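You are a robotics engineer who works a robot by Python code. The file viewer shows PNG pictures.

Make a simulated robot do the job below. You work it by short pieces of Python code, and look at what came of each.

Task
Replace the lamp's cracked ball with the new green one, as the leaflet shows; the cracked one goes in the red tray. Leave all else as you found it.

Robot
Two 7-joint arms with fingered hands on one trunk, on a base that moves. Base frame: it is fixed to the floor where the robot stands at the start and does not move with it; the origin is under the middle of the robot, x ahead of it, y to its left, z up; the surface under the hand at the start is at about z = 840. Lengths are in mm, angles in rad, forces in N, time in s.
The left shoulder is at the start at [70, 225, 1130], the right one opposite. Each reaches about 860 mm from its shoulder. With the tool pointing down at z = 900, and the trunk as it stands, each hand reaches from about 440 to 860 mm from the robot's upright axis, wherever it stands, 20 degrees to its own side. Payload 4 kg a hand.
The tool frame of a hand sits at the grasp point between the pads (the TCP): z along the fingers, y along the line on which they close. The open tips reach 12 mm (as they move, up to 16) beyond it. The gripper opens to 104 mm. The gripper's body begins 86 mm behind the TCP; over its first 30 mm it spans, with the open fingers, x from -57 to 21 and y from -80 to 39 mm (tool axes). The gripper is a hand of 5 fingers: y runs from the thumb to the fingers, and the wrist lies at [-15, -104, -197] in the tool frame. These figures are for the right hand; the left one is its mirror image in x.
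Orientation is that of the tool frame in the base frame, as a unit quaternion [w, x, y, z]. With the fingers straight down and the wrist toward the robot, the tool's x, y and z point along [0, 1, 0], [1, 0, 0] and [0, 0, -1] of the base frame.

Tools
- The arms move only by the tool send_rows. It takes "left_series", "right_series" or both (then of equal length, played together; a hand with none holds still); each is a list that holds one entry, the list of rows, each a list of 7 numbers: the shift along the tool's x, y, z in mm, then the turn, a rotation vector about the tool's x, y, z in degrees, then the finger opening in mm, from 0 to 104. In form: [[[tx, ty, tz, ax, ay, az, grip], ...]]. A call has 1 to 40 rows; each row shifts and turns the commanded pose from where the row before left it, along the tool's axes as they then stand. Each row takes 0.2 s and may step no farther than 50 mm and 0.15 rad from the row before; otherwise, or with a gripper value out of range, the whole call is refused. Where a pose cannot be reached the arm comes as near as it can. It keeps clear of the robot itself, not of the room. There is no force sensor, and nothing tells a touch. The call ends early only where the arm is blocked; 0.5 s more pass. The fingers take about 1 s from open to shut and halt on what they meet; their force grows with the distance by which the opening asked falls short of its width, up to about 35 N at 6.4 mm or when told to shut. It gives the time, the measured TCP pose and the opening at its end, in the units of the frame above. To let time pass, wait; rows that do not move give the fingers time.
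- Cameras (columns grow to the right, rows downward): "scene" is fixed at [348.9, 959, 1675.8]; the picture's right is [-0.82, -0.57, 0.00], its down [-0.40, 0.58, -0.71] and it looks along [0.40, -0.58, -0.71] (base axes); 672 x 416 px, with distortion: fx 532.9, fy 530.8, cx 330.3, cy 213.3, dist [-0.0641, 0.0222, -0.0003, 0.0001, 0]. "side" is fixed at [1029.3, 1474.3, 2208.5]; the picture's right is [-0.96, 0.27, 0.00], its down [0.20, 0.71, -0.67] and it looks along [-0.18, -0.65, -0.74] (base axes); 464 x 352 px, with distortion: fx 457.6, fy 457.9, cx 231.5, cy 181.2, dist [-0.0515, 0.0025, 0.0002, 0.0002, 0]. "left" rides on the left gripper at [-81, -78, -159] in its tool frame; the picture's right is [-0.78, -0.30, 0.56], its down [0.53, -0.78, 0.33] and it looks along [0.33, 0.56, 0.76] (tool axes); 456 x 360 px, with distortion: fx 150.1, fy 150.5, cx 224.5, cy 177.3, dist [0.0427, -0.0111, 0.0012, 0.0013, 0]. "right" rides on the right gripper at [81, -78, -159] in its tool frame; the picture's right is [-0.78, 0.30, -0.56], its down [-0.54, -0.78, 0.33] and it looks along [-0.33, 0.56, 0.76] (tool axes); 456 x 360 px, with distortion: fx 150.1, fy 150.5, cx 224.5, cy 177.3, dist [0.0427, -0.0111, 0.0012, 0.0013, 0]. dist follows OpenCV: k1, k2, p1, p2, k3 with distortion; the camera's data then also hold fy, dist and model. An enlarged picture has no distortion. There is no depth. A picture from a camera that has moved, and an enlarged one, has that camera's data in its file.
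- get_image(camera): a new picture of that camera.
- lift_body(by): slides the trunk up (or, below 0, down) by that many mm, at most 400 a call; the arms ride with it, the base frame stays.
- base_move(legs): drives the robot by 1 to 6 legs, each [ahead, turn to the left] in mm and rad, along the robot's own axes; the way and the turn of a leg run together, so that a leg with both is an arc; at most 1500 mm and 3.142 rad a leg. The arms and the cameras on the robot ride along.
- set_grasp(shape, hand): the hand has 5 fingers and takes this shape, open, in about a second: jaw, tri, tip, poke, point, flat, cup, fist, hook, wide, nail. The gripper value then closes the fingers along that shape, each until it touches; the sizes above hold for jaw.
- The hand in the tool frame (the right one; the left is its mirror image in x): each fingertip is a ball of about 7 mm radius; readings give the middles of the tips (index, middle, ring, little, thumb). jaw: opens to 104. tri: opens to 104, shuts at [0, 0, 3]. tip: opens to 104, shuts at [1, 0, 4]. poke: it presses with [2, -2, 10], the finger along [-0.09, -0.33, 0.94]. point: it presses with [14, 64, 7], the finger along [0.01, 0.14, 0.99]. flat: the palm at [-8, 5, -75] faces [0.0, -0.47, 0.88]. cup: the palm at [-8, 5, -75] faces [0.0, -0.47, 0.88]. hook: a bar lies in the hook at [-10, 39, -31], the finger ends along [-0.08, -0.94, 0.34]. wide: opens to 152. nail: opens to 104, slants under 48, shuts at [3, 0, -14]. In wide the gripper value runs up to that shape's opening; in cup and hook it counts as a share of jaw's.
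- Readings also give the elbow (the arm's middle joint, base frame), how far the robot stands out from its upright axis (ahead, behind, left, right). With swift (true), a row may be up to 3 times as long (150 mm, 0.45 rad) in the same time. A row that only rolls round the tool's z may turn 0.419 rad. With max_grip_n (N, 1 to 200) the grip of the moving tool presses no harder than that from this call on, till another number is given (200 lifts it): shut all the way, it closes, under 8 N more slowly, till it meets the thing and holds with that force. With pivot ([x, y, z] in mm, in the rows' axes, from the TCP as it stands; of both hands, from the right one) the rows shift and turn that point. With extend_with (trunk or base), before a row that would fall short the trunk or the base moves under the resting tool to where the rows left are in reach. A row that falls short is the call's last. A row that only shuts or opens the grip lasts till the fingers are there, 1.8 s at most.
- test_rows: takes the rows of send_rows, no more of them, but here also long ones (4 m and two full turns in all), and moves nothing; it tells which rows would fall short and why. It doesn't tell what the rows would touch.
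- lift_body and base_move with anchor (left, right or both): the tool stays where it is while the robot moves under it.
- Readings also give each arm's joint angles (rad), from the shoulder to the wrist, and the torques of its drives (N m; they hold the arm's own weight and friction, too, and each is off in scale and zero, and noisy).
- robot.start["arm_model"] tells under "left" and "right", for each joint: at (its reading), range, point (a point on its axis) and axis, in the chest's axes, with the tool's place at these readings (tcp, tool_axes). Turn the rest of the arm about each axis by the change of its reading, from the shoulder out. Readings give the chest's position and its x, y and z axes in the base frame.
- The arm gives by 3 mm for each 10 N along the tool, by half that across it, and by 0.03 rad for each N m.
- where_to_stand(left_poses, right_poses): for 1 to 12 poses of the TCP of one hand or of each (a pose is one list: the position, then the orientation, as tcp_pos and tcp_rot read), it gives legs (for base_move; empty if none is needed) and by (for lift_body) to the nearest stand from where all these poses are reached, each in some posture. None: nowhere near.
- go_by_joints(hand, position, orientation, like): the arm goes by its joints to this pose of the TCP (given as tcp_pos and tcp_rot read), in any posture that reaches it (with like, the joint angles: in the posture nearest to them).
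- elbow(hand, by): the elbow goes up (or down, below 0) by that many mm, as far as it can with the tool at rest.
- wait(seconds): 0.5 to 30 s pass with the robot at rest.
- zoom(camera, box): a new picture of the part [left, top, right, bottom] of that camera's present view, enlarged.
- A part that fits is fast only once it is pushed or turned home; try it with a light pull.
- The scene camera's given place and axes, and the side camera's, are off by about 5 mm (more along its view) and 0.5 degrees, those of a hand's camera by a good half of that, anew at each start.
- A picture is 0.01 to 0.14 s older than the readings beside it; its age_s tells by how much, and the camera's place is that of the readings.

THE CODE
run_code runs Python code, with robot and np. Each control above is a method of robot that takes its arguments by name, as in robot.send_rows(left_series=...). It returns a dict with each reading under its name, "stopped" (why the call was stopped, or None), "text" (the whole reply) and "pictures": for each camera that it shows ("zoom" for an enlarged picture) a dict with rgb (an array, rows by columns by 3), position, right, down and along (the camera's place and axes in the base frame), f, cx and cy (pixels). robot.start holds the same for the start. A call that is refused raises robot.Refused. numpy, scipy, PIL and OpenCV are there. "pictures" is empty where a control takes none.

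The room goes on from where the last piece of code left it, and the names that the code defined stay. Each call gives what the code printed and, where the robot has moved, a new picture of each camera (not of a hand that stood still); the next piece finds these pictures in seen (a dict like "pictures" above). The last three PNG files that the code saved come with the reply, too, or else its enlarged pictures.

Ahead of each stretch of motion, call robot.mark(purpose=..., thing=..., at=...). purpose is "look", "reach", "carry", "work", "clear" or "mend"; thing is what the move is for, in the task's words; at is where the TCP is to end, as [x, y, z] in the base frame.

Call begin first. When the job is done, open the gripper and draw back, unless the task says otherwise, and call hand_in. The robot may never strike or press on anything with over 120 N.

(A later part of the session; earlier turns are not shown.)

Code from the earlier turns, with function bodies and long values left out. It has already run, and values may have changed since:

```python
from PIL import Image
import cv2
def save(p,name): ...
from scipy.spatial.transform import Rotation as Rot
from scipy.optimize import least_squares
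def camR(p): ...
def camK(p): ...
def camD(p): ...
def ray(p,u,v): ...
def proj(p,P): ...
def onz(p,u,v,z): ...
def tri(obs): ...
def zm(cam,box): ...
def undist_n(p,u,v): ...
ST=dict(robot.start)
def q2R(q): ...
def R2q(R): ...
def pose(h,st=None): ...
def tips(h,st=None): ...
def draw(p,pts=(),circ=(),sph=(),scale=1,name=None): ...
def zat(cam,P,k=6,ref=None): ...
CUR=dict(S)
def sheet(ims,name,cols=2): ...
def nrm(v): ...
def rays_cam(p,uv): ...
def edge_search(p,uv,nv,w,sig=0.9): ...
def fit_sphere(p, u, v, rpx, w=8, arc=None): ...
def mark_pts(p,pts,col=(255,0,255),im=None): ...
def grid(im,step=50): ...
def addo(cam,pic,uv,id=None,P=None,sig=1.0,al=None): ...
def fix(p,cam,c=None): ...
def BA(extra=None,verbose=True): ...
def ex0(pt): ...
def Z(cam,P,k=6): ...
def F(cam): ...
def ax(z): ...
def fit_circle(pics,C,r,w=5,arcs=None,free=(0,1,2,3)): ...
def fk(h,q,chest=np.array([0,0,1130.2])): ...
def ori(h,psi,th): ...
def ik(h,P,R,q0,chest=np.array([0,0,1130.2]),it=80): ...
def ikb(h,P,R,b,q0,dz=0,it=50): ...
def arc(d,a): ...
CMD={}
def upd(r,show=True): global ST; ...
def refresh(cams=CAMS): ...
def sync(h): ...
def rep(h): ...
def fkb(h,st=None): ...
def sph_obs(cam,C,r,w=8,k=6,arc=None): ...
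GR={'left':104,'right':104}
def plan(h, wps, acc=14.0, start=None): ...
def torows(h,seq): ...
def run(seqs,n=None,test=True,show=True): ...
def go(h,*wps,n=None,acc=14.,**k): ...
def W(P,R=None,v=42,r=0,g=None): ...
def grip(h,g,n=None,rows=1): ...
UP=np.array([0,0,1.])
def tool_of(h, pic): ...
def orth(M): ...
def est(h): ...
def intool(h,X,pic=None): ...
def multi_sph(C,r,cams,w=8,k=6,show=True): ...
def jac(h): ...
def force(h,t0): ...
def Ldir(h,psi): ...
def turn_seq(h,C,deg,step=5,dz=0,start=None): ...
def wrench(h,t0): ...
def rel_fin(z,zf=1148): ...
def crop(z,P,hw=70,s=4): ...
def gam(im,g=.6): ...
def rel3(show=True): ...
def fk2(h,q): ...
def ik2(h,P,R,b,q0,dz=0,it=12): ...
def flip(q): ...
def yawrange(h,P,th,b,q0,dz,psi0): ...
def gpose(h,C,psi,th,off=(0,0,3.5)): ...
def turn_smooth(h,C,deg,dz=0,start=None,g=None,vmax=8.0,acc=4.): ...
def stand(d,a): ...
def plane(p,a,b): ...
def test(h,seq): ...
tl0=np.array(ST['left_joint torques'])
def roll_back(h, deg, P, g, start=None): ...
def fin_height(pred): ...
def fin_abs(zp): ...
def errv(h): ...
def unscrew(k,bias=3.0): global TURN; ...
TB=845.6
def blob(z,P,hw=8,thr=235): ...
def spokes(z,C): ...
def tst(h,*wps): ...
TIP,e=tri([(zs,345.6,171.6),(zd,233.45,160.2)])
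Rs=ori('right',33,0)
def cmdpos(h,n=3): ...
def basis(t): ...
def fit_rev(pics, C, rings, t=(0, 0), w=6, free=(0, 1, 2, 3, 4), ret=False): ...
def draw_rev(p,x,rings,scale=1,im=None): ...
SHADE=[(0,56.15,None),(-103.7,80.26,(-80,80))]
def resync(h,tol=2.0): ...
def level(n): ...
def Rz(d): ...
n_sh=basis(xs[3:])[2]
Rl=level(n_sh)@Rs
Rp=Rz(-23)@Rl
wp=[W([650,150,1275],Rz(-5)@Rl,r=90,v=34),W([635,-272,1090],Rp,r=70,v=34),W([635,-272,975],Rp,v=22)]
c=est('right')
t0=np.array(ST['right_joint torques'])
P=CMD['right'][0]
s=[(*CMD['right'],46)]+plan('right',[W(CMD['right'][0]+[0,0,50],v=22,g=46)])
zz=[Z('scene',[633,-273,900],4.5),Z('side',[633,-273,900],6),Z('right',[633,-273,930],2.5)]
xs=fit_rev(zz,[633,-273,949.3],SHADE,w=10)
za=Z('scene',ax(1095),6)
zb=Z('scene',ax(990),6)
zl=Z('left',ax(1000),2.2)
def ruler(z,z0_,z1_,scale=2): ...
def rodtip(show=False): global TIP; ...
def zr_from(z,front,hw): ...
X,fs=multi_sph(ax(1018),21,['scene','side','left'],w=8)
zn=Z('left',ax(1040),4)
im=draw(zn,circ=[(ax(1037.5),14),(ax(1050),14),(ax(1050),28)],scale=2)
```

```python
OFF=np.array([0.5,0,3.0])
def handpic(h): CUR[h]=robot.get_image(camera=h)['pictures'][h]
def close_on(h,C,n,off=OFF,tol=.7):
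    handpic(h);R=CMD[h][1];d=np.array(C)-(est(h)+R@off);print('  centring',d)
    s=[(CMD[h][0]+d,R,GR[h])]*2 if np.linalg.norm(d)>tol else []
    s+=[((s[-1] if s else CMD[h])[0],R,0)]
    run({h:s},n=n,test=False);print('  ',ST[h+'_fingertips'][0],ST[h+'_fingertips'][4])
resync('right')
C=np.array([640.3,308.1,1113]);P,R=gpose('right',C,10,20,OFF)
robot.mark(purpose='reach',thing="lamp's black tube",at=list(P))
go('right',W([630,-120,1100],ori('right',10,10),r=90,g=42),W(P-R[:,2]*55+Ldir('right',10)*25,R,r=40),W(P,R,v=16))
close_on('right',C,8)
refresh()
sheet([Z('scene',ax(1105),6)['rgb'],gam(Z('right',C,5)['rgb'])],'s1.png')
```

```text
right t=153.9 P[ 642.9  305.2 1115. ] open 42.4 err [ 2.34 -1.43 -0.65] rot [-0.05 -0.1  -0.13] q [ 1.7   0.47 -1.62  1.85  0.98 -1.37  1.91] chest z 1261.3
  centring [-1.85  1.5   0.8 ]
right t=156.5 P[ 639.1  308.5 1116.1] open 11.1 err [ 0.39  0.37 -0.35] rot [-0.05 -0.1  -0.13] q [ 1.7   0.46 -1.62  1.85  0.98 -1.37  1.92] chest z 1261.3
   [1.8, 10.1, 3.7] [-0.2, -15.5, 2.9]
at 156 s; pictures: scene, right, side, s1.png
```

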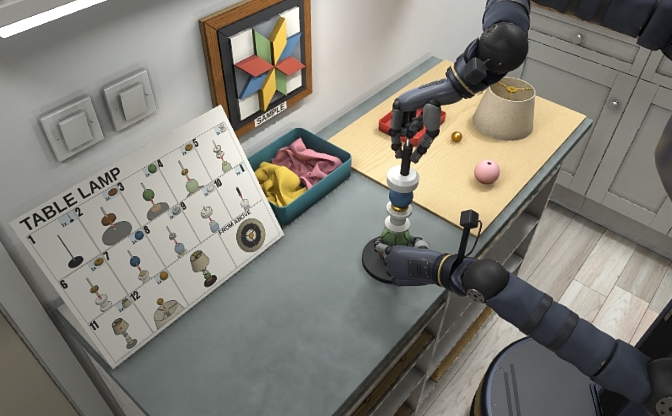

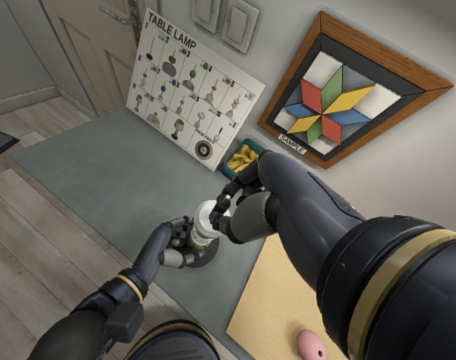

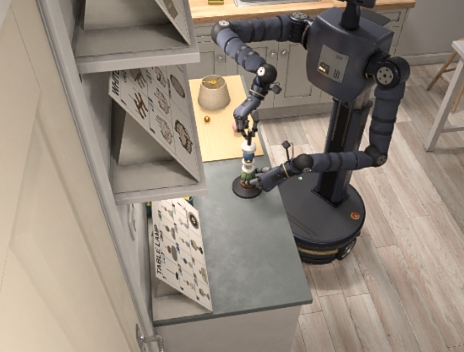

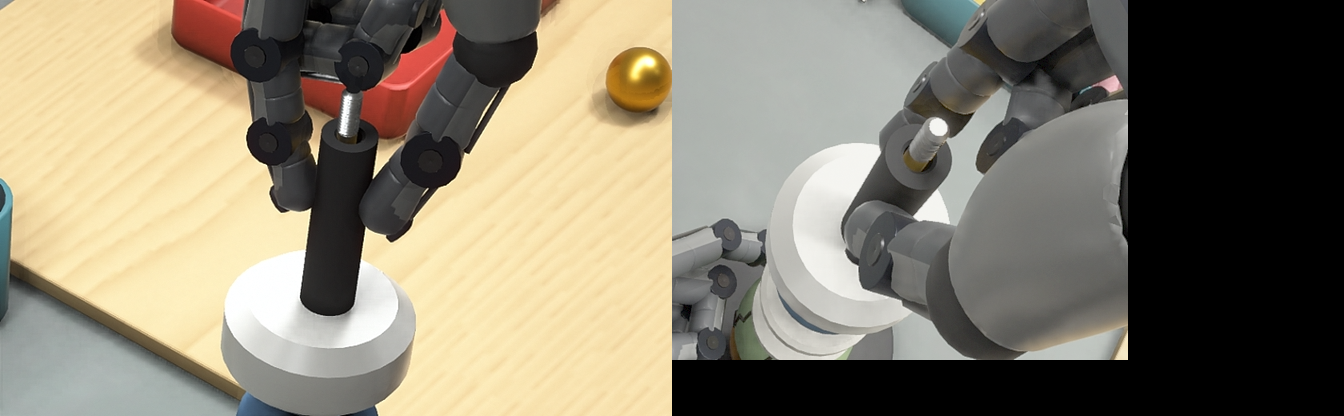

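```python
robot.mark(purpose='carry',thing="lamp's black tube",at=[830,60,890])
P,R=CMD['right']
Pt=np.array([830,60,TB+41.2])-R@OFF
go('right',W(P+[0,0,95],v=20,r=12),W([760,130,1120],R,r=80),W(Pt+[0,0,80],R,r=40),W(Pt+[0,0,14],R,v=20),acc=10)
refresh()
print(errv('right'),ST['right_fingertips'])
c=est('right')+R@OFF
def fit_cyl(pics,C,r,h0,h1,t=(0,0),w=6,rings=(),free=(0,1,3,4)):
    # silhouette lines of a cylinder between heights h0,h1 over C, plus optional rings
    x=np.r_[C,t].astype(float);free=list(free)
    def sil(x,p,hs,sg):
        a,b,n=basis(x[3:5]);A=x[:3]+np.outer(hs,n);d=A-p['position'];s=np.cross(d,n);s/=np.linalg.norm(s,axis=1)[:,None];return A+sg*r*s
    def pts(x,hh,rr,an):
        a,b,n=basis(x[3:5]);return x[:3]+hh*n+rr*(np.outer(np.cos(an),a)+np.outer(np.sin(an),b))
    for ww in (w,max(2.5,w/2),2):
        data=[]
        for p in pics:
            sc_=.5 if p['cam']=='side' else 1;hs=np.linspace(h0,h1,25);a0=np.arctan2(*(p['position'][:2]-x[:2])[::-1])
            fl=[(lambda xx,p=p,hs=hs,sg=sg:sil(xx,p,hs,sg)) for sg in(-1,1)]+[(lambda xx,hh=hh,rr=rr,an=a0+np.radians(np.arange(*(arc or(-180,180)),6.)):pts(xx,hh,rr,an)) for hh,rr,arc in rings]
            for f in fl:
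                uv=proj(p,f(x));tg=np.gradient(uv,axis=0);nv=np.c_[tg[:,1],-tg[:,0]];nv/=np.linalg.norm(nv,axis=1)[:,None]
                e=edge_search(p,uv,nv,max(1.75,ww*sc_));data.append((p,f,e[:,:2],nv,e[:,2]>4))
        def res(y):
            xx=x.copy();xx[free]=y;return np.concatenate([((proj(p,f(xx))-e)*nv).sum(1)[ok] for p,f,e,nv,ok in data])
        s=least_squares(res,x[free],loss='cauchy',f_scale=.6,x_scale=np.array([1,1,1,.02,.02])[free]);x[free]=s.x
    fit_cyl.q=(np.abs(s.fun)<.8).mean();return x
TUBE=[(0,8,(-80,80)),(60,8,None)]
zz=[Z('scene',c-[0,0,12],6),Z('side',c-[0,0,12],6),Z('right',c-[0,0,10],4)]
xt=fit_cyl(zz[:2],c-[0,0,41.2],8,3,55,w=10,rings=TUBE[:1],free=(0,1,2,3,4));print(xt[:3],xt[:3]-c,np.degrees(xt[3:]),fit_cyl.q)
sheet([draw_rev(p,xt,TUBE,2) for p in zz],'s1.png',2)
```

```text
right t=161.1 P[831.3  56.7 903.2] open 10.8 err [ 1.04 -1.83 -0.25] rot [-0.05 -0.1  -0.13] q [ 1.28  1.04 -1.72  1.57  0.84 -0.58  1.41] chest z 1263.6
[ 0.91 -2.19 -0.48] [[1.2, 10.1, 4.1], [-8.5, -2.7, -57.7], [-24.5, -5.0, -63.6], [-37.4, -6.2, -69.7], [1.8, -16.1, 2.7]]
[828.72  60.09 861.83] [ -2.27   1.59 -38.33] [-0.57  0.18] 0.6644736842105263
at 161 s; pictures: scene, right, side
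```

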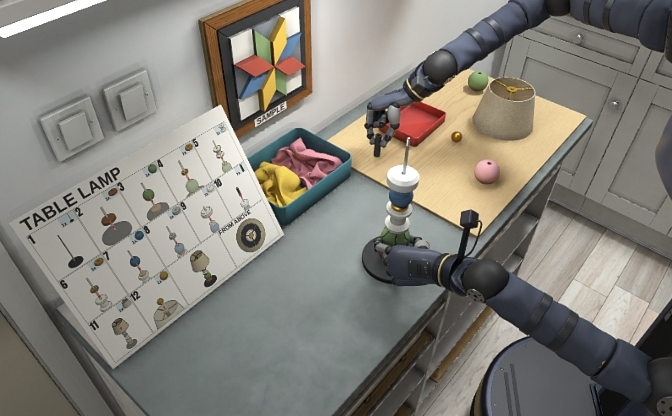

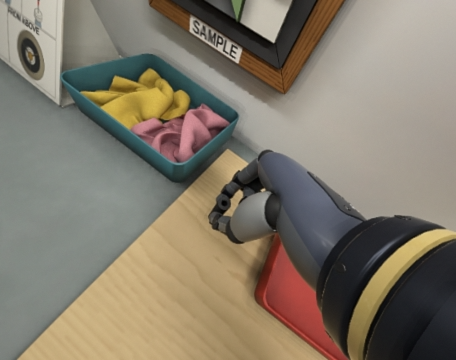

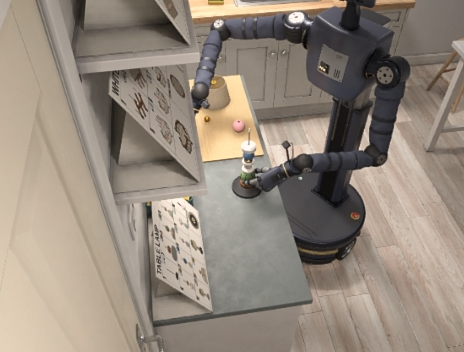

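View /workdir/runs/start0/s1.png

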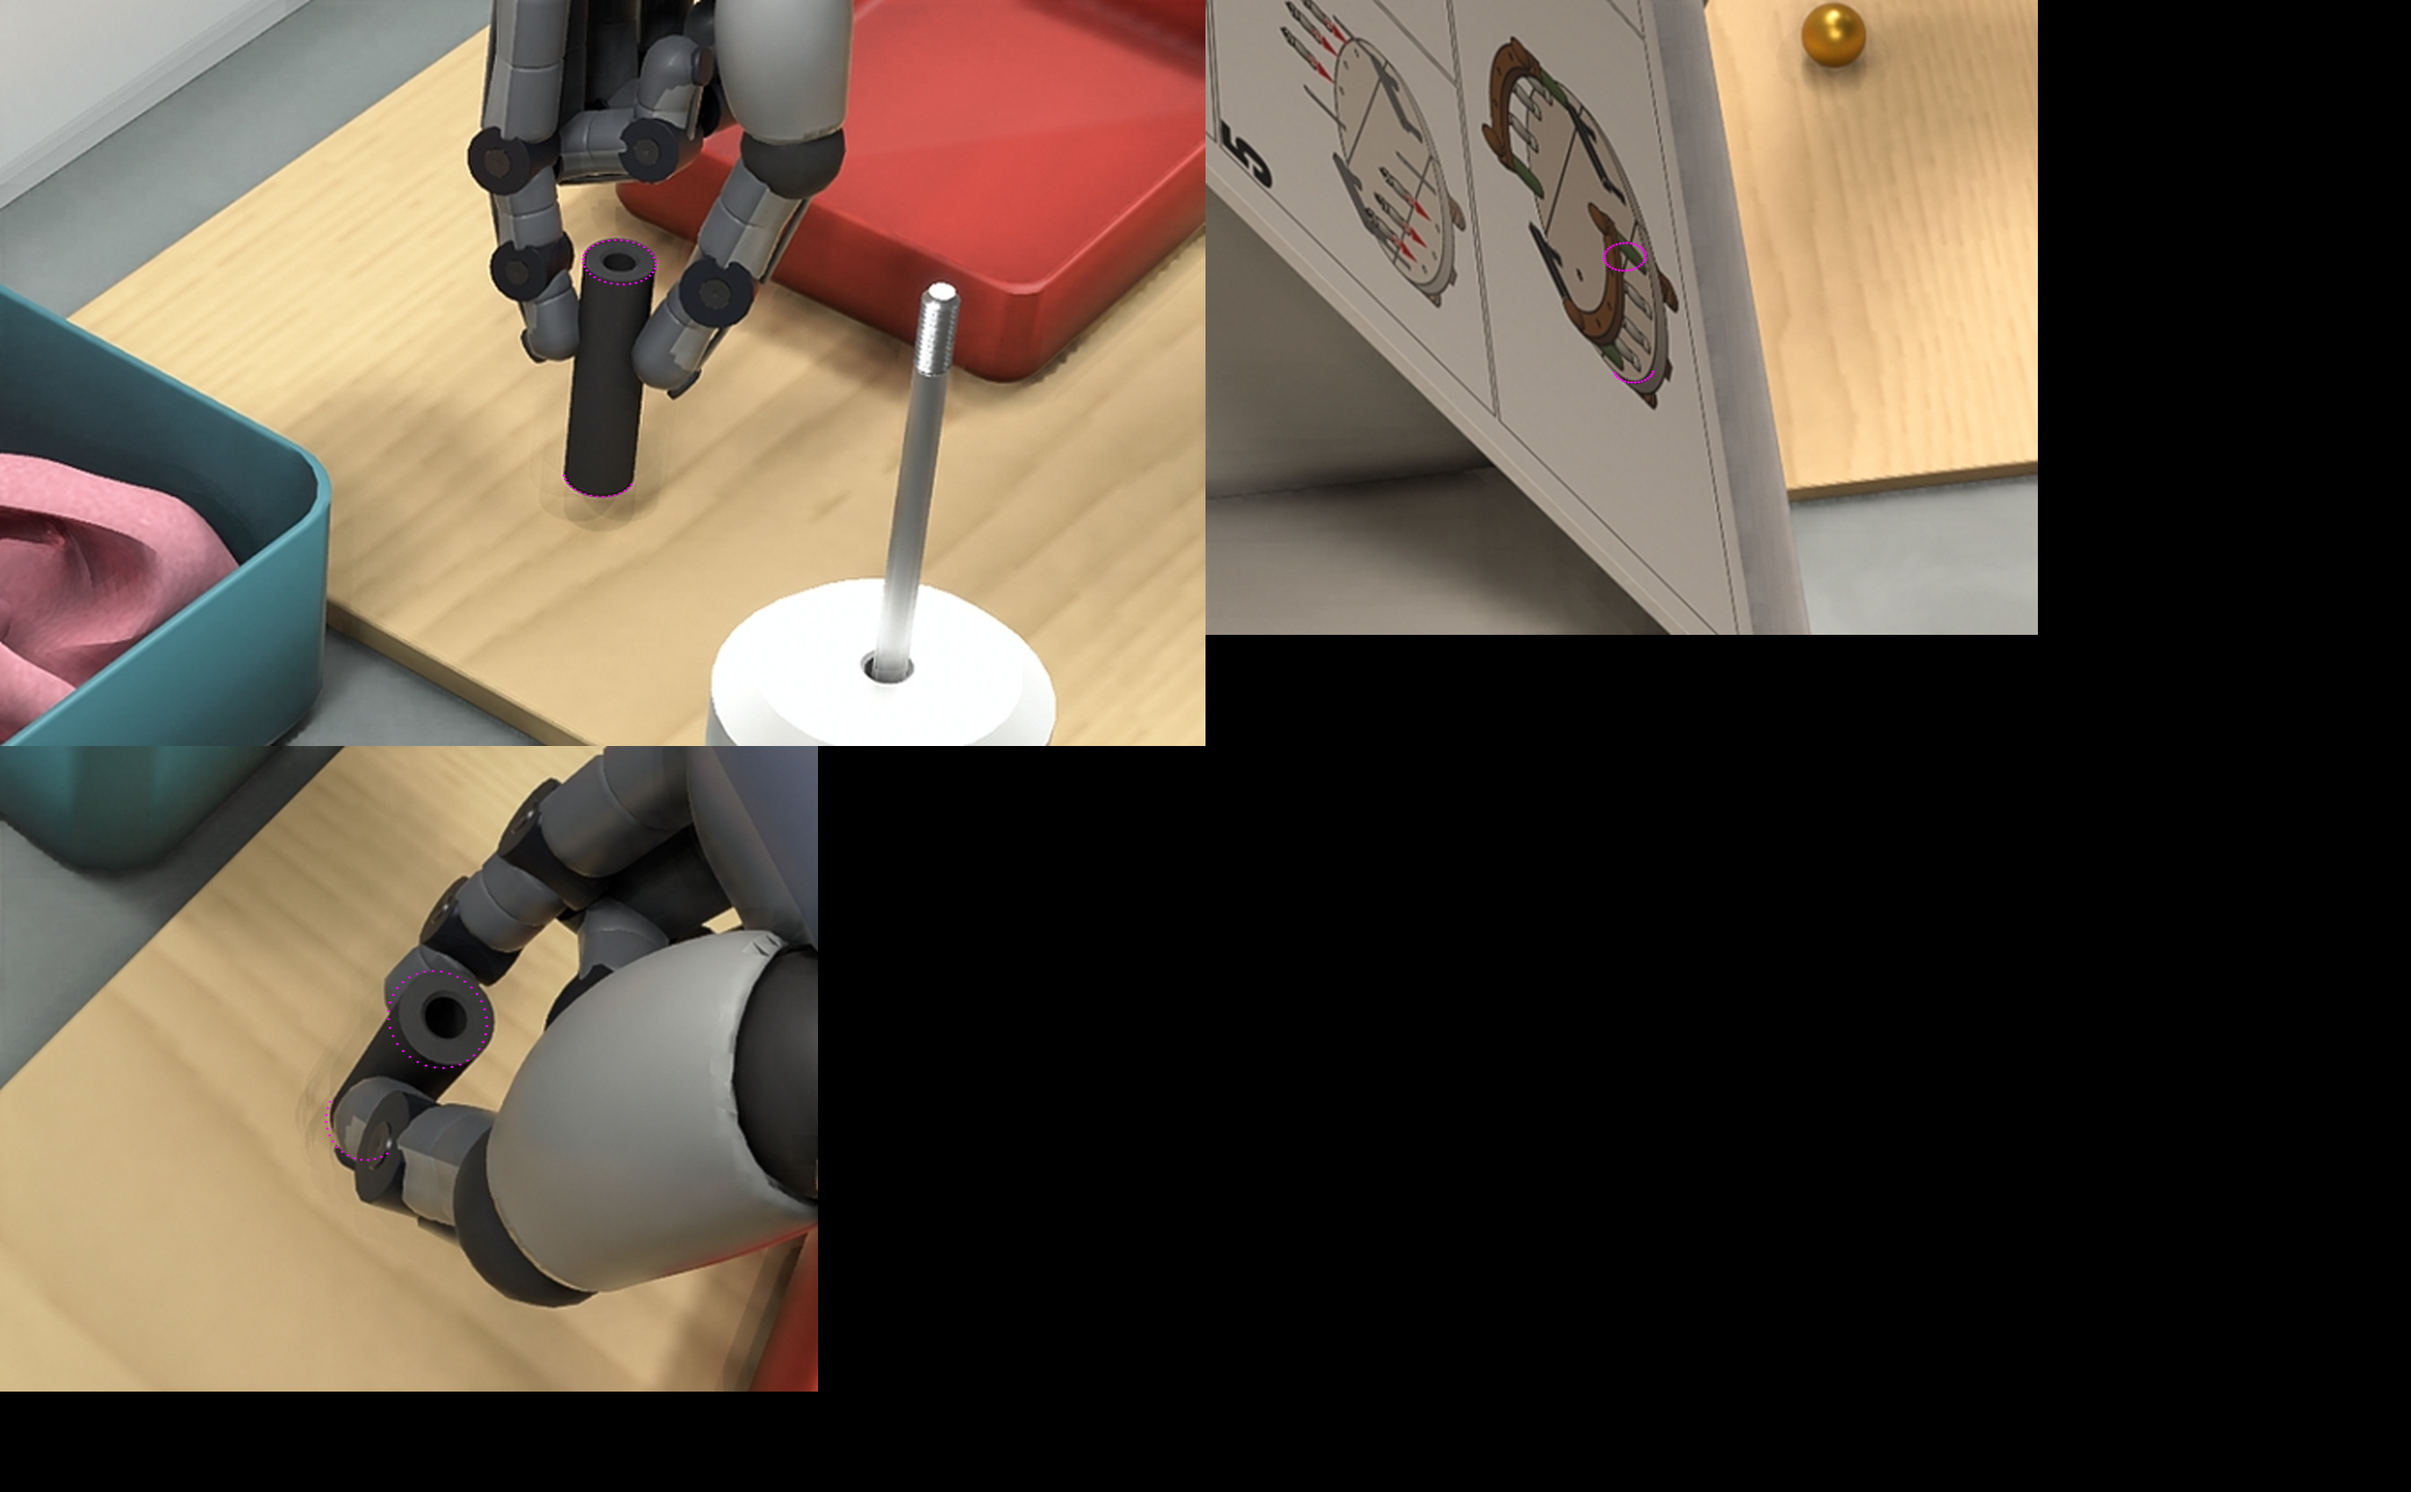

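```python
def setdown(h,dz):
    resync(h);t0=np.array(ST[h+'_joint torques']);P=CMD[h][0];e0=errv(h)
    go(h,W(P-[0,0,dz-4],v=10,r=2),W(P-[0,0,dz],v=3),show=False)
    print('  down: force',force(h,t0)[0],'err',e0,'->',errv(h))
setdown('right',15)
TUBE_CMD=CMD['right'];TUBE_EST=est('right')
robot.mark(purpose='clear',thing="lamp's black tube",at=list(CMD['right'][0]+[0,0,60]))
P,R=CMD['right']
s=[(P,R,42)]+plan('right',[W(P+[0,0,45]+Ldir('right',10)*10,v=20,g=42)])
run({'right':s})
refresh()
zz=[Z('scene',[830,60,875],6),Z('right',[830,60,880],5)]
xt=fit_cyl(zz,[830,60,TB],8,3,55,w=10,rings=TUBE,free=(0,1,2));print(xt[:3],fit_cyl.q);TUBE_P=xt[:3].copy()
sheet([draw_rev(p,xt,TUBE) for p in zz],'s1.png',2)
```

```text
down: force [ 0.71 -0.08 -3.44] err [ 0.91 -2.19 -0.48] -> [ 1.33 -1.88  2.4 ]
right t=164.4 P[832.3  46.3 934.1] open 40.3 err [ 0.3  -2.38  0.65] rot [-0.06  0.06 -0.1 ] q [ 1.33  1.09 -1.7   1.61  0.92 -0.63  1.33] chest z 1263.6
[830.54  57.75 848.07] 0.656934306569343
at 164 s; pictures: scene, right, side, s1.png
```

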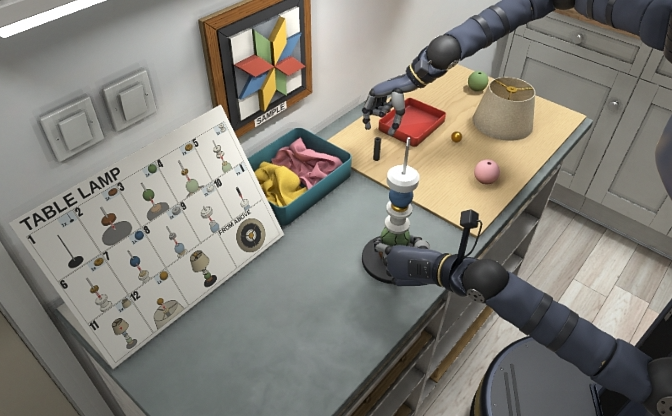

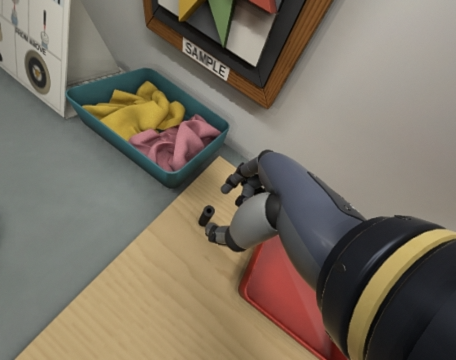

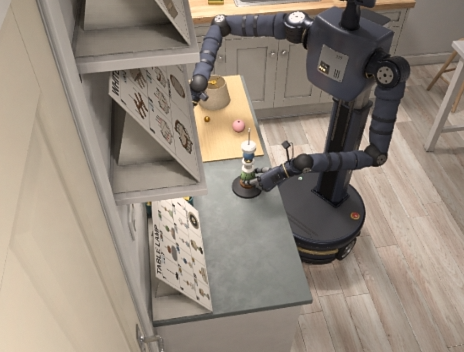

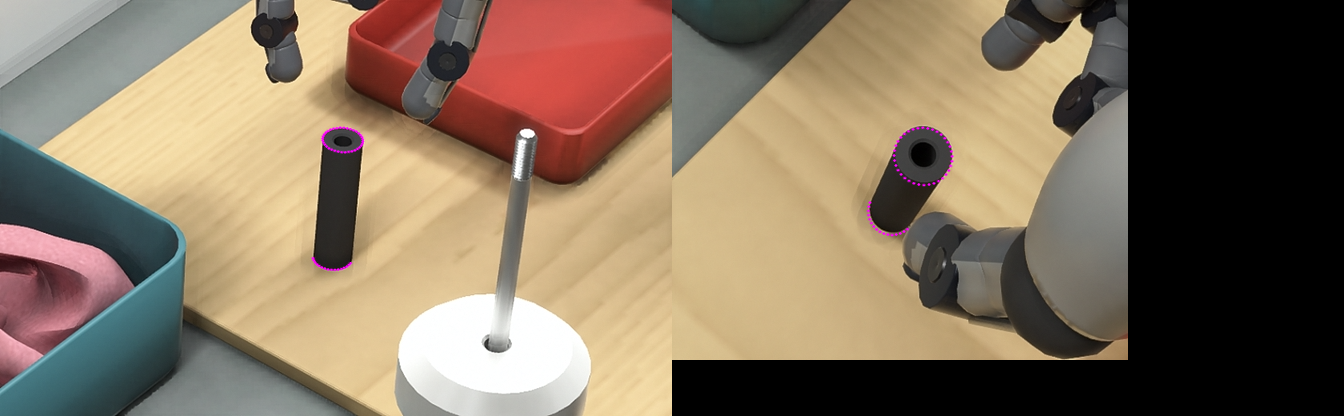

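```python
TB=847.0
DISC=[(0,28.05,(-85,85)),(15.5,28.05,(-100,100)),(21,21.45,(-80,80))]
zz=[Z('scene',ax(1062),6),Z('side',ax(1062),6)]
xd=fit_rev(zz,ax(1050.3),DISC,w=6,free=(0,1,2));print(xd,fit_rev.q)
resync('right')
C=np.r_[xd[:2],1059];P,R=gpose('right',C,10,28,OFF)
robot.mark(purpose='reach',thing="lamp's white disc",at=list(P))
go('right',W([760,120,1060],R,r=70,g=80),W(P-R[:,2]*45+Ldir('right',10)*50,R,r=35),W(P,R,v=16))
close_on('right',C,10)
refresh()
sheet([draw_rev(zz[0],xd,DISC),Z('scene',ax(1075),6)['rgb'],gam(Z('right',C,3.5)['rgb'])],'s1.png',3)
```

```text
[ 640.46  307.64 1049.96    0.      0.  ] 0.7376543209876543
right t=167.6 P[ 641.4  306.5 1061.7] open 81.9 err [0.62 0.68 0.29] rot [-0.15 -0.2  -0.18] q [ 1.51  0.54 -1.59  1.92  0.74 -1.26  2.02] chest z 1259.6
  centring [-1.06 -0.94  0.45]
right t=170.6 P[ 640.4  306.7 1061.9] open 49.6 err [0.69 1.83 0.04] rot [-0.13 -0.22 -0.1 ] q [ 1.51  0.54 -1.59  1.92  0.74 -1.26  2.02] chest z 1259.6
   [-1.0, 30.2, 3.9] [0.0, -36.3, 2.9]
at 171 s; pictures: scene, right, side
```

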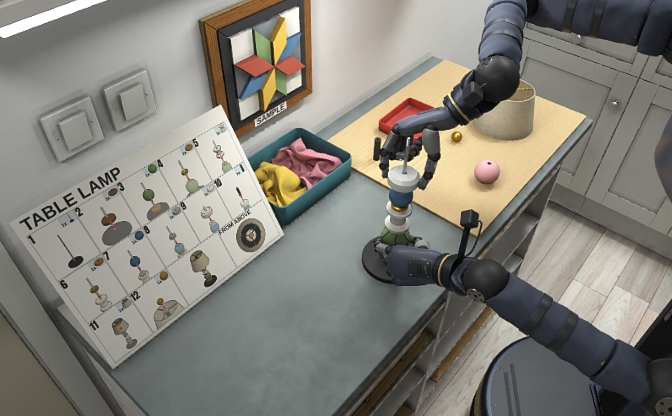

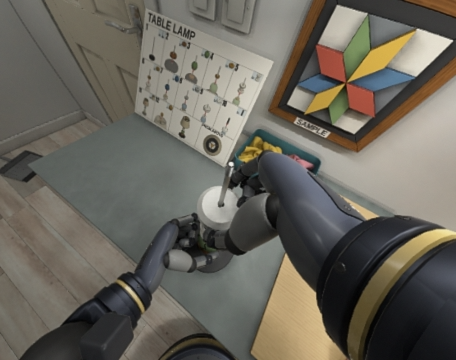

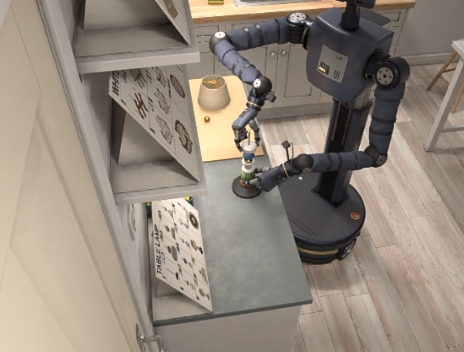

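```python
def sheet(ims,name,cols=2):
    H=max(i.shape[0] for i in ims);W_=max(i.shape[1] for i in ims);rows=(len(ims)+cols-1)//cols
    o=np.zeros((H*rows,W_*cols,3),np.uint8)
    for k,i in enumerate(ims): o[k//cols*H:k//cols*H+i.shape[0],k%cols*W_:k%cols*W_+i.shape[1]]=i
    s=min(1,1900/o.shape[1],1500/o.shape[0])
    if s<1:o=cv2.resize(o,None,fx=s,fy=s,interpolation=cv2.INTER_AREA)
    Image.fromarray(o).save(name)
def rod_xy(z0_=1120,z1_=1144,cams=('scene','side'),w=8):
    zz=[Z(c,ax((z0_+z1_)/2),6) for c in cams]
    x=fit_cyl(zz,ax((z0_+z1_)/2),2.95,(z0_-z1_)/2,(z1_-z0_)/2,w=w,free=(0,1));return x[:2],fit_cyl.q,zz
print(rod_xy()[:2])
zz=[Z('scene',ax(1075),6),Z('side',ax(1075),6),Z('right',ax(1065),3.5)]
x2=fit_rev(zz[:2],xd[:3],DISC,w=8);print(x2[:3],np.degrees(x2[3:]),fit_rev.q)
sheet([draw(p,sph=[(t,7) for t in tips('right')[[0,4]]],pts=[TIP]) for p in zz],'s1.png',3)
```

```text
(array([639.86, 307.59]), np.float64(0.7))
[ 639.62  306.13 1050.88] [-0.57  1.94] 0.8017751479289941
at 171 s; pictures: s1.png
```

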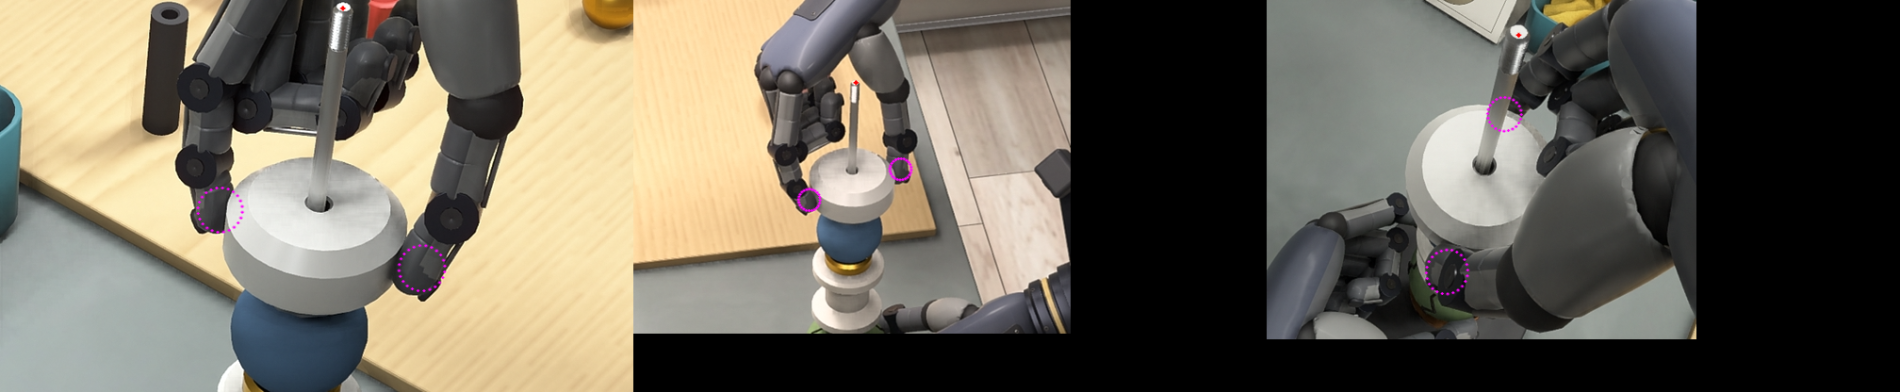

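```python
robot.mark(purpose='carry',thing="lamp's white disc",at=[725,-15,858])
resync('right');P,R=CMD['right']
Pt=np.array([725,-15,TB+9])-R@OFF
go('right',W(P+[0,0,8],v=6,r=3),W(P+[0,0,125],v=22,r=14),W([680,150,1130],R,r=80),W(Pt+[0,0,80],R,r=40),W(Pt+[0,0,12],R,v=20),acc=10)
refresh()
print(errv('right'),ST['right_fingertips'])
c=est('right')+R@OFF
zz=[Z('scene',c,6),Z('side',c,6),Z('right',c,4)]
x2=fit_rev(zz,c-[0,0,9],DISC,w=8);print(x2[:3],x2[:3]-c,np.degrees(x2[3:]),fit_rev.q)
sheet([draw_rev(p,x2,DISC) for p in zz]+[Z('scene',ax(1050),6)['rgb'],gam(Z('left',ax(1050),4)['rgb'])],'s1.png',3)
```

```text
right t=175.2 P[724.9 -19.3 869.6] open 49.1 err [-0.42 -2.48 -0.81] rot [-0.15  0.09 -0.02] q [ 1.07  1.36 -1.75  1.91  0.3  -0.39  1.91] chest z 1259.8
[-1.78 -2.34 -1.31] [[0.1, 29.7, 3.9], [-9.5, -3.0, -58.2], [-25.4, -4.8, -65.1], [-37.0, -5.1, -70.9], [-0.2, -34.6, 3.4]]
[722.2  -17.83 859.91] [-0.96 -0.26 -6.38] [-0.77  1.43] 0.582089552238806
at 175 s; pictures: scene, right, side, s1.png
```

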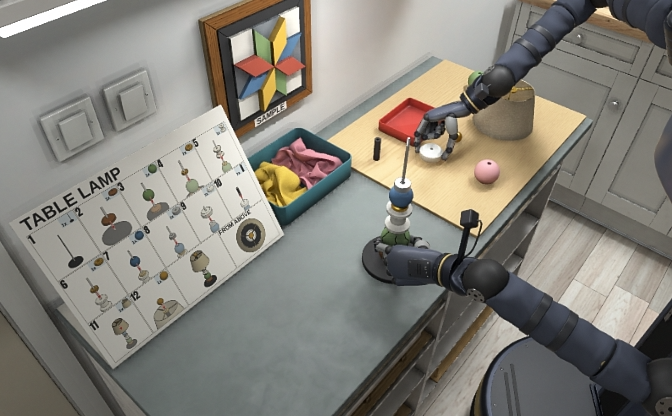

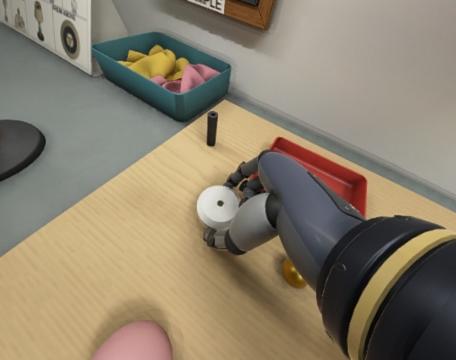

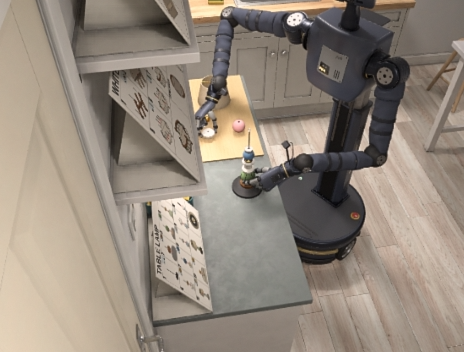

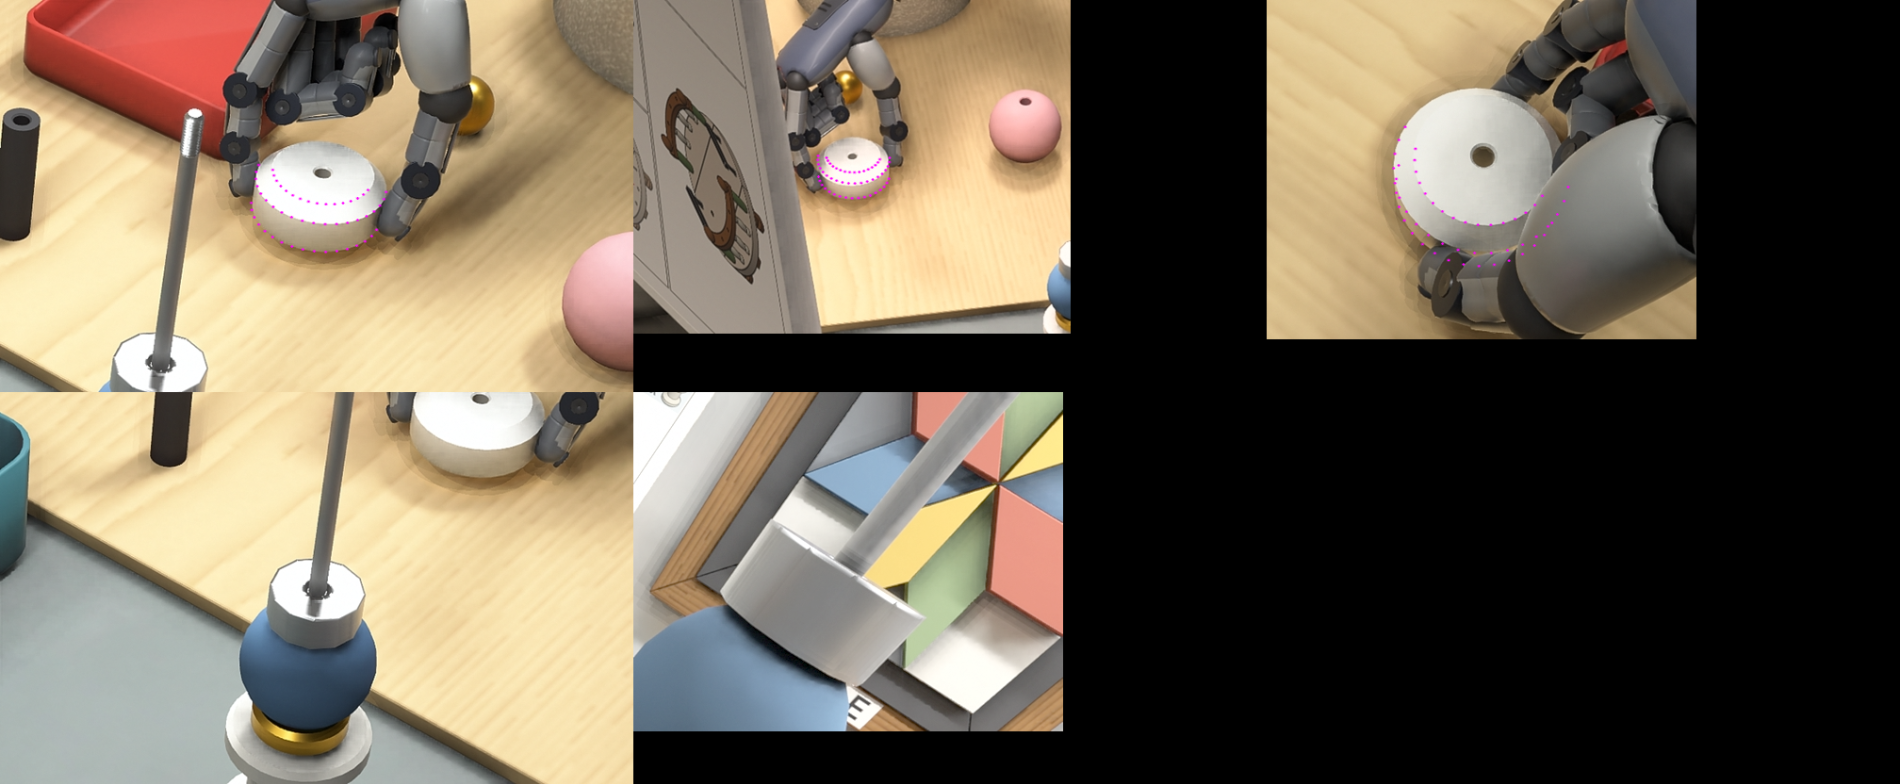

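```python
P,R=CMD['right'];t0=np.array(ST['right_joint torques']);e0=errv('right')
go('right',W(P+[-15,2,-7],v=10,r=3),W(P+[-15,2,-12.5],v=3),show=False)
print(force('right',t0)[0],e0,errv('right'))
DISC_CMD=CMD['right']
robot.mark(purpose='clear',thing="lamp's white disc",at=list(CMD['right'][0]+[0,0,60]))
P,R=CMD['right']
s=[(P,R,76)]+plan('right',[W(P+[0,0,50],v=22,g=76)])
run({'right':s})
refresh()
c=np.array([707,-16,TB])
zz=[Z('scene',c,6),Z('side',c,6),Z('right',c,4)]
x2=fit_rev(zz,c,DISC,w=10,free=(0,1,2));print(x2[:3],fit_rev.q);DISC_P=x2[:3].copy()
NUT=[(0,14.7,(-80,80)),(12,14.7,None)]
zn=[Z('scene',ax(1045),6),Z('side',ax(1045),6)]
xn=fit_rev(zn,ax(1038.2),NUT,w=5,free=(0,1,2));print(xn,fit_rev.q)
print(rod_xy(1060,1130)[:2])
for th in (25,28):
  for p0,p1 in ((-25,115),(-35,125),(-45,135)):
    P,R=gpose('right',ax(1044.5),p0,th,OFF)
    s=[(P+[0,-60,60],R,44),(P,R,44)]+turn_smooth('right',ax(1148),p1-p0,start=(P,R),vmax=15,acc=15)
    s+=turn_smooth('right',ax(1148),p0-p1,start=s[-1][:2],vmax=15,acc=15)
    print(th,p0,p1,len(s),test('right',s)[:150])
sheet([draw_rev(p,x2,DISC) for p in zz]+[crop(zn[0],ax(1048),80,3)],'s1.png',2)
```

```text
[ 0.34  0.12 -6.29] [-1.78 -2.34 -1.31] [ 0.25 -1.41  3.23]
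right t=178.6 P[709.3 -15.6 907.7] open 72.9 err [-1.02 -0.78 -0.21] rot [-0.16  0.13 -0.18] q [ 1.12  1.43 -1.72  2.03  0.43 -0.47  1.79] chest z 1261.5
[708.33 -12.67 849.22] 0.45893719806763283
[ 640.14  307.18 1037.01    0.      0.  ] 0.5769230769230769
(array([639.81, 307.11]), np.float64(0.77))
25 -25 115 22 every row is in reach
25 -35 125 24 every row is in reach
25 -45 135 26 every row is in reach
28 -25 115 22 every row is in reach
28 -35 125 24 every row is in reach
28 -45 135 26 right hand would fall short: row 14 (row 14: the arm is stretched; short by 0.0 mm and 0.122 rad; another posture of the arm reaches the last pose; wi
at 179 s; pictures: scene, right, side, s1.png
```

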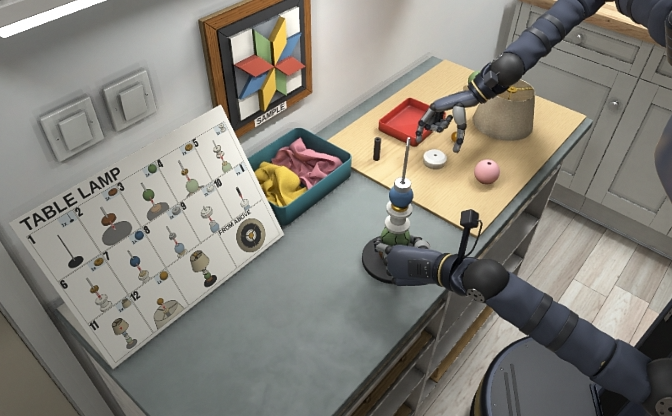

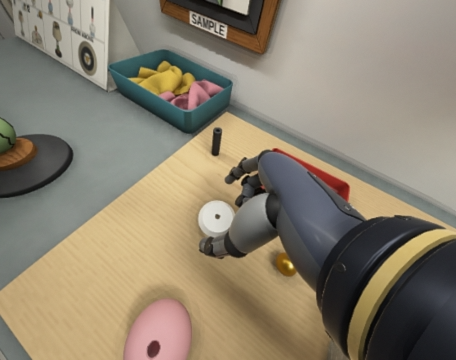

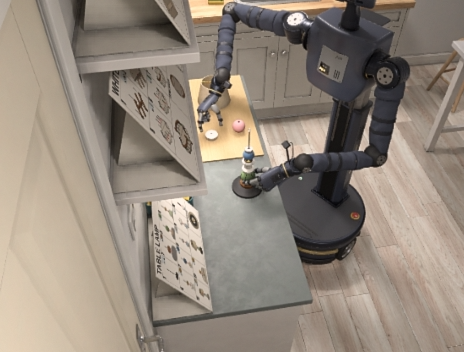

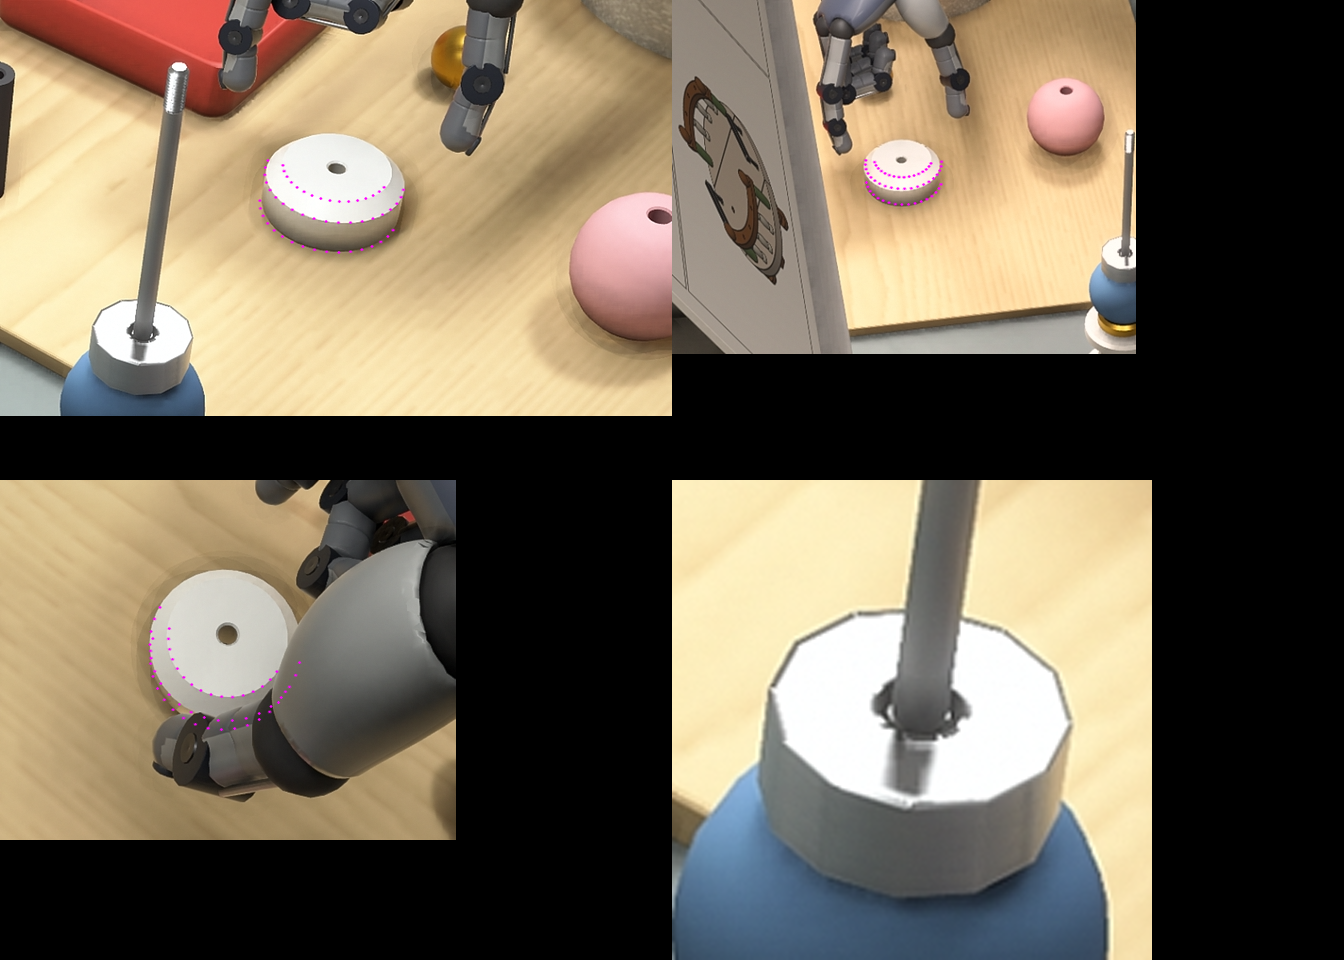

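```python
AX=np.array([639.9,307.3]);ZN=1044.2;THN=26;PS0=-32;SW=154
resync('right');resync('left')
C=ax(ZN);P,R=gpose('right',C,PS0,THN,OFF)
robot.mark(purpose='reach',thing="lamp's grey nut",at=list(P))
sr=plan('right',[W([660,120,1040],ori('right',-10,THN),r=70,g=48),W(P-R[:,2]*35+Ldir('right',PS0)*40,R,r=30),W(P,R,v=16)])
run({'right':sr,'left':plan('left',[W(CMD['left'][0]+[1,0,-4],v=1)])})
print(force('left',tl0)[0])
close_on('right',C,20)
refresh()
print(rod_xy(1100,1144)[:2])
sheet([Z('scene',ax(1060),5)['rgb'],gam(Z('right',C,4)['rgb']),gam(Z('left',C,3.5)['rgb']),Z('side',ax(1060),5)['rgb']],'s1.png',2)
```

```text
right t=181.9 P[ 638.3  306.6 1046.4] open 48.1 err [-0.66  0.8  -0.28] rot [-0.13 -0.21 -0.14] q [ 1.46  0.21 -1.59  1.72  0.75 -1.87  2.62] chest z 1263.7
left t=181.9 P[637.3 311.9 899.6] open 46.6 err [-1.09  1.14  2.  ] rot [-0.27 -0.13  0.22] q [ 0.23  0.25 -0.52  1.66  0.48 -0.57  1.08] chest z 1263.7
[ 1.89  0.2  -4.43]
  centring [ 0.06 -0.67 -0.22]
right t=184.5 P[ 639.5  305.4 1047.4] open 23.0 err [0.48 0.26 0.94] rot [-0.11 -0.2  -0.24] q [ 1.46  0.21 -1.59  1.72  0.75 -1.87  2.62] chest z 1263.7
   [0.4, 17.8, 3.3] [0.4, -22.1, 3.7]
(array([639.74, 307.39]), np.float64(0.68))
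at 184 s; pictures: scene, right, side, s1.png
```

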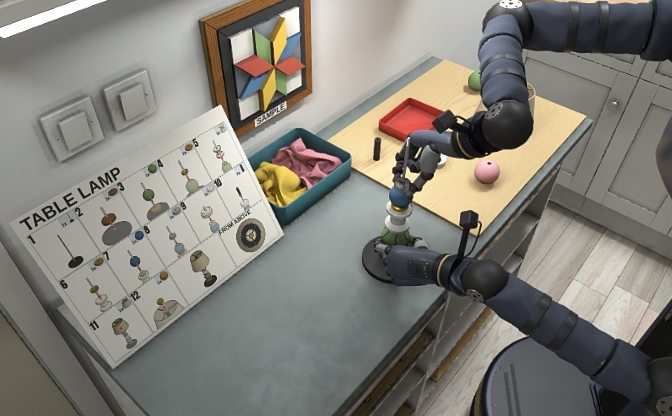

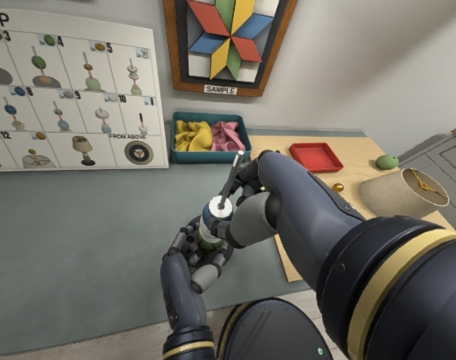

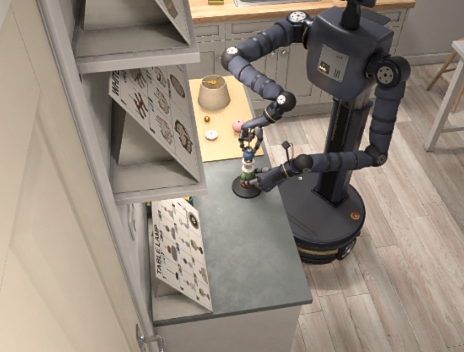

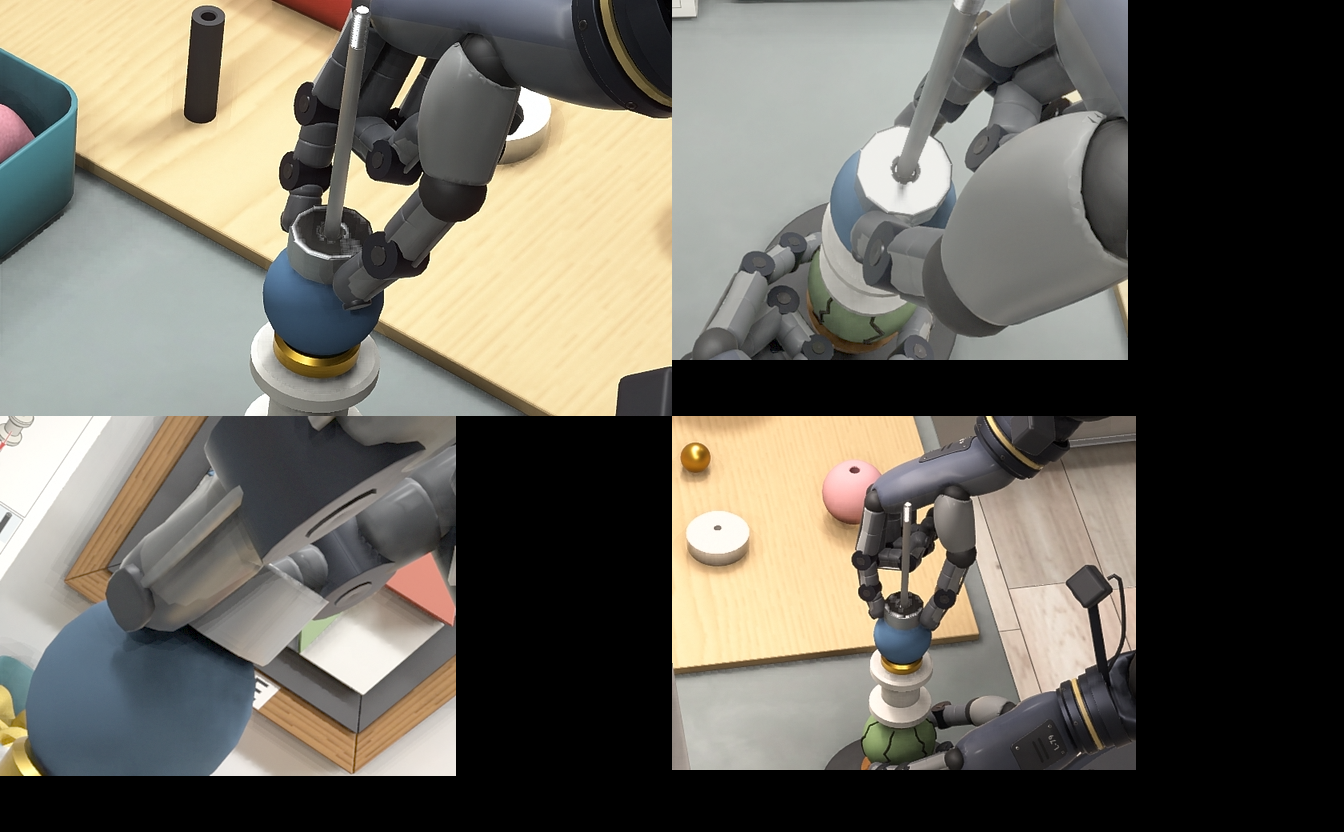

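```python
robot.mark(purpose='work',thing="lamp's grey nut",at=list(CMD['right'][0]))
Zc0=Z('scene',ax(900),6)
s=turn_smooth('right',ax(ZN),SW,dz=.53,g=0,vmax=8.3,acc=2.5)
print(len(s));run({'right':s});NT=SW
refresh()
print(errv('right'),ST['right_fingertips'],force('left',tl0)[0],rod_xy(1100,1144)[:2])
sheet([Z('scene',ax(1060),5)['rgb'],gam(Z('right',C,4)['rgb']),gam(Z('left',C,5)['rgb']),np.hstack([crop(Zc0,ax(890),100,1.6),crop(Z('scene',ax(900),6),ax(890),100,1.6)])],'s1.png',2)
```

```text
21
right t=189.1 P[ 639.3  309.3 1047.8] open 20.1 err [-2.33  0.44  0.81] rot [ 0.32 -0.06 -0.25] q [ 1.44  0.1  -1.37  0.61  2.12 -1.62 -0.95] chest z 1261.8
[-1.73  0.95  0.42] [[0.2, 15.6, 3.2], [-7.4, -1.7, -59.2], [-25.3, -5.1, -66.4], [-36.6, -6.1, -70.8], [0.8, -20.0, 2.7]] [-2.52  0.27 -0.96] (array([640.13, 307.46]), np.float64(0.6382978723404256))
at 189 s; pictures: scene, right, side, s1.png
```

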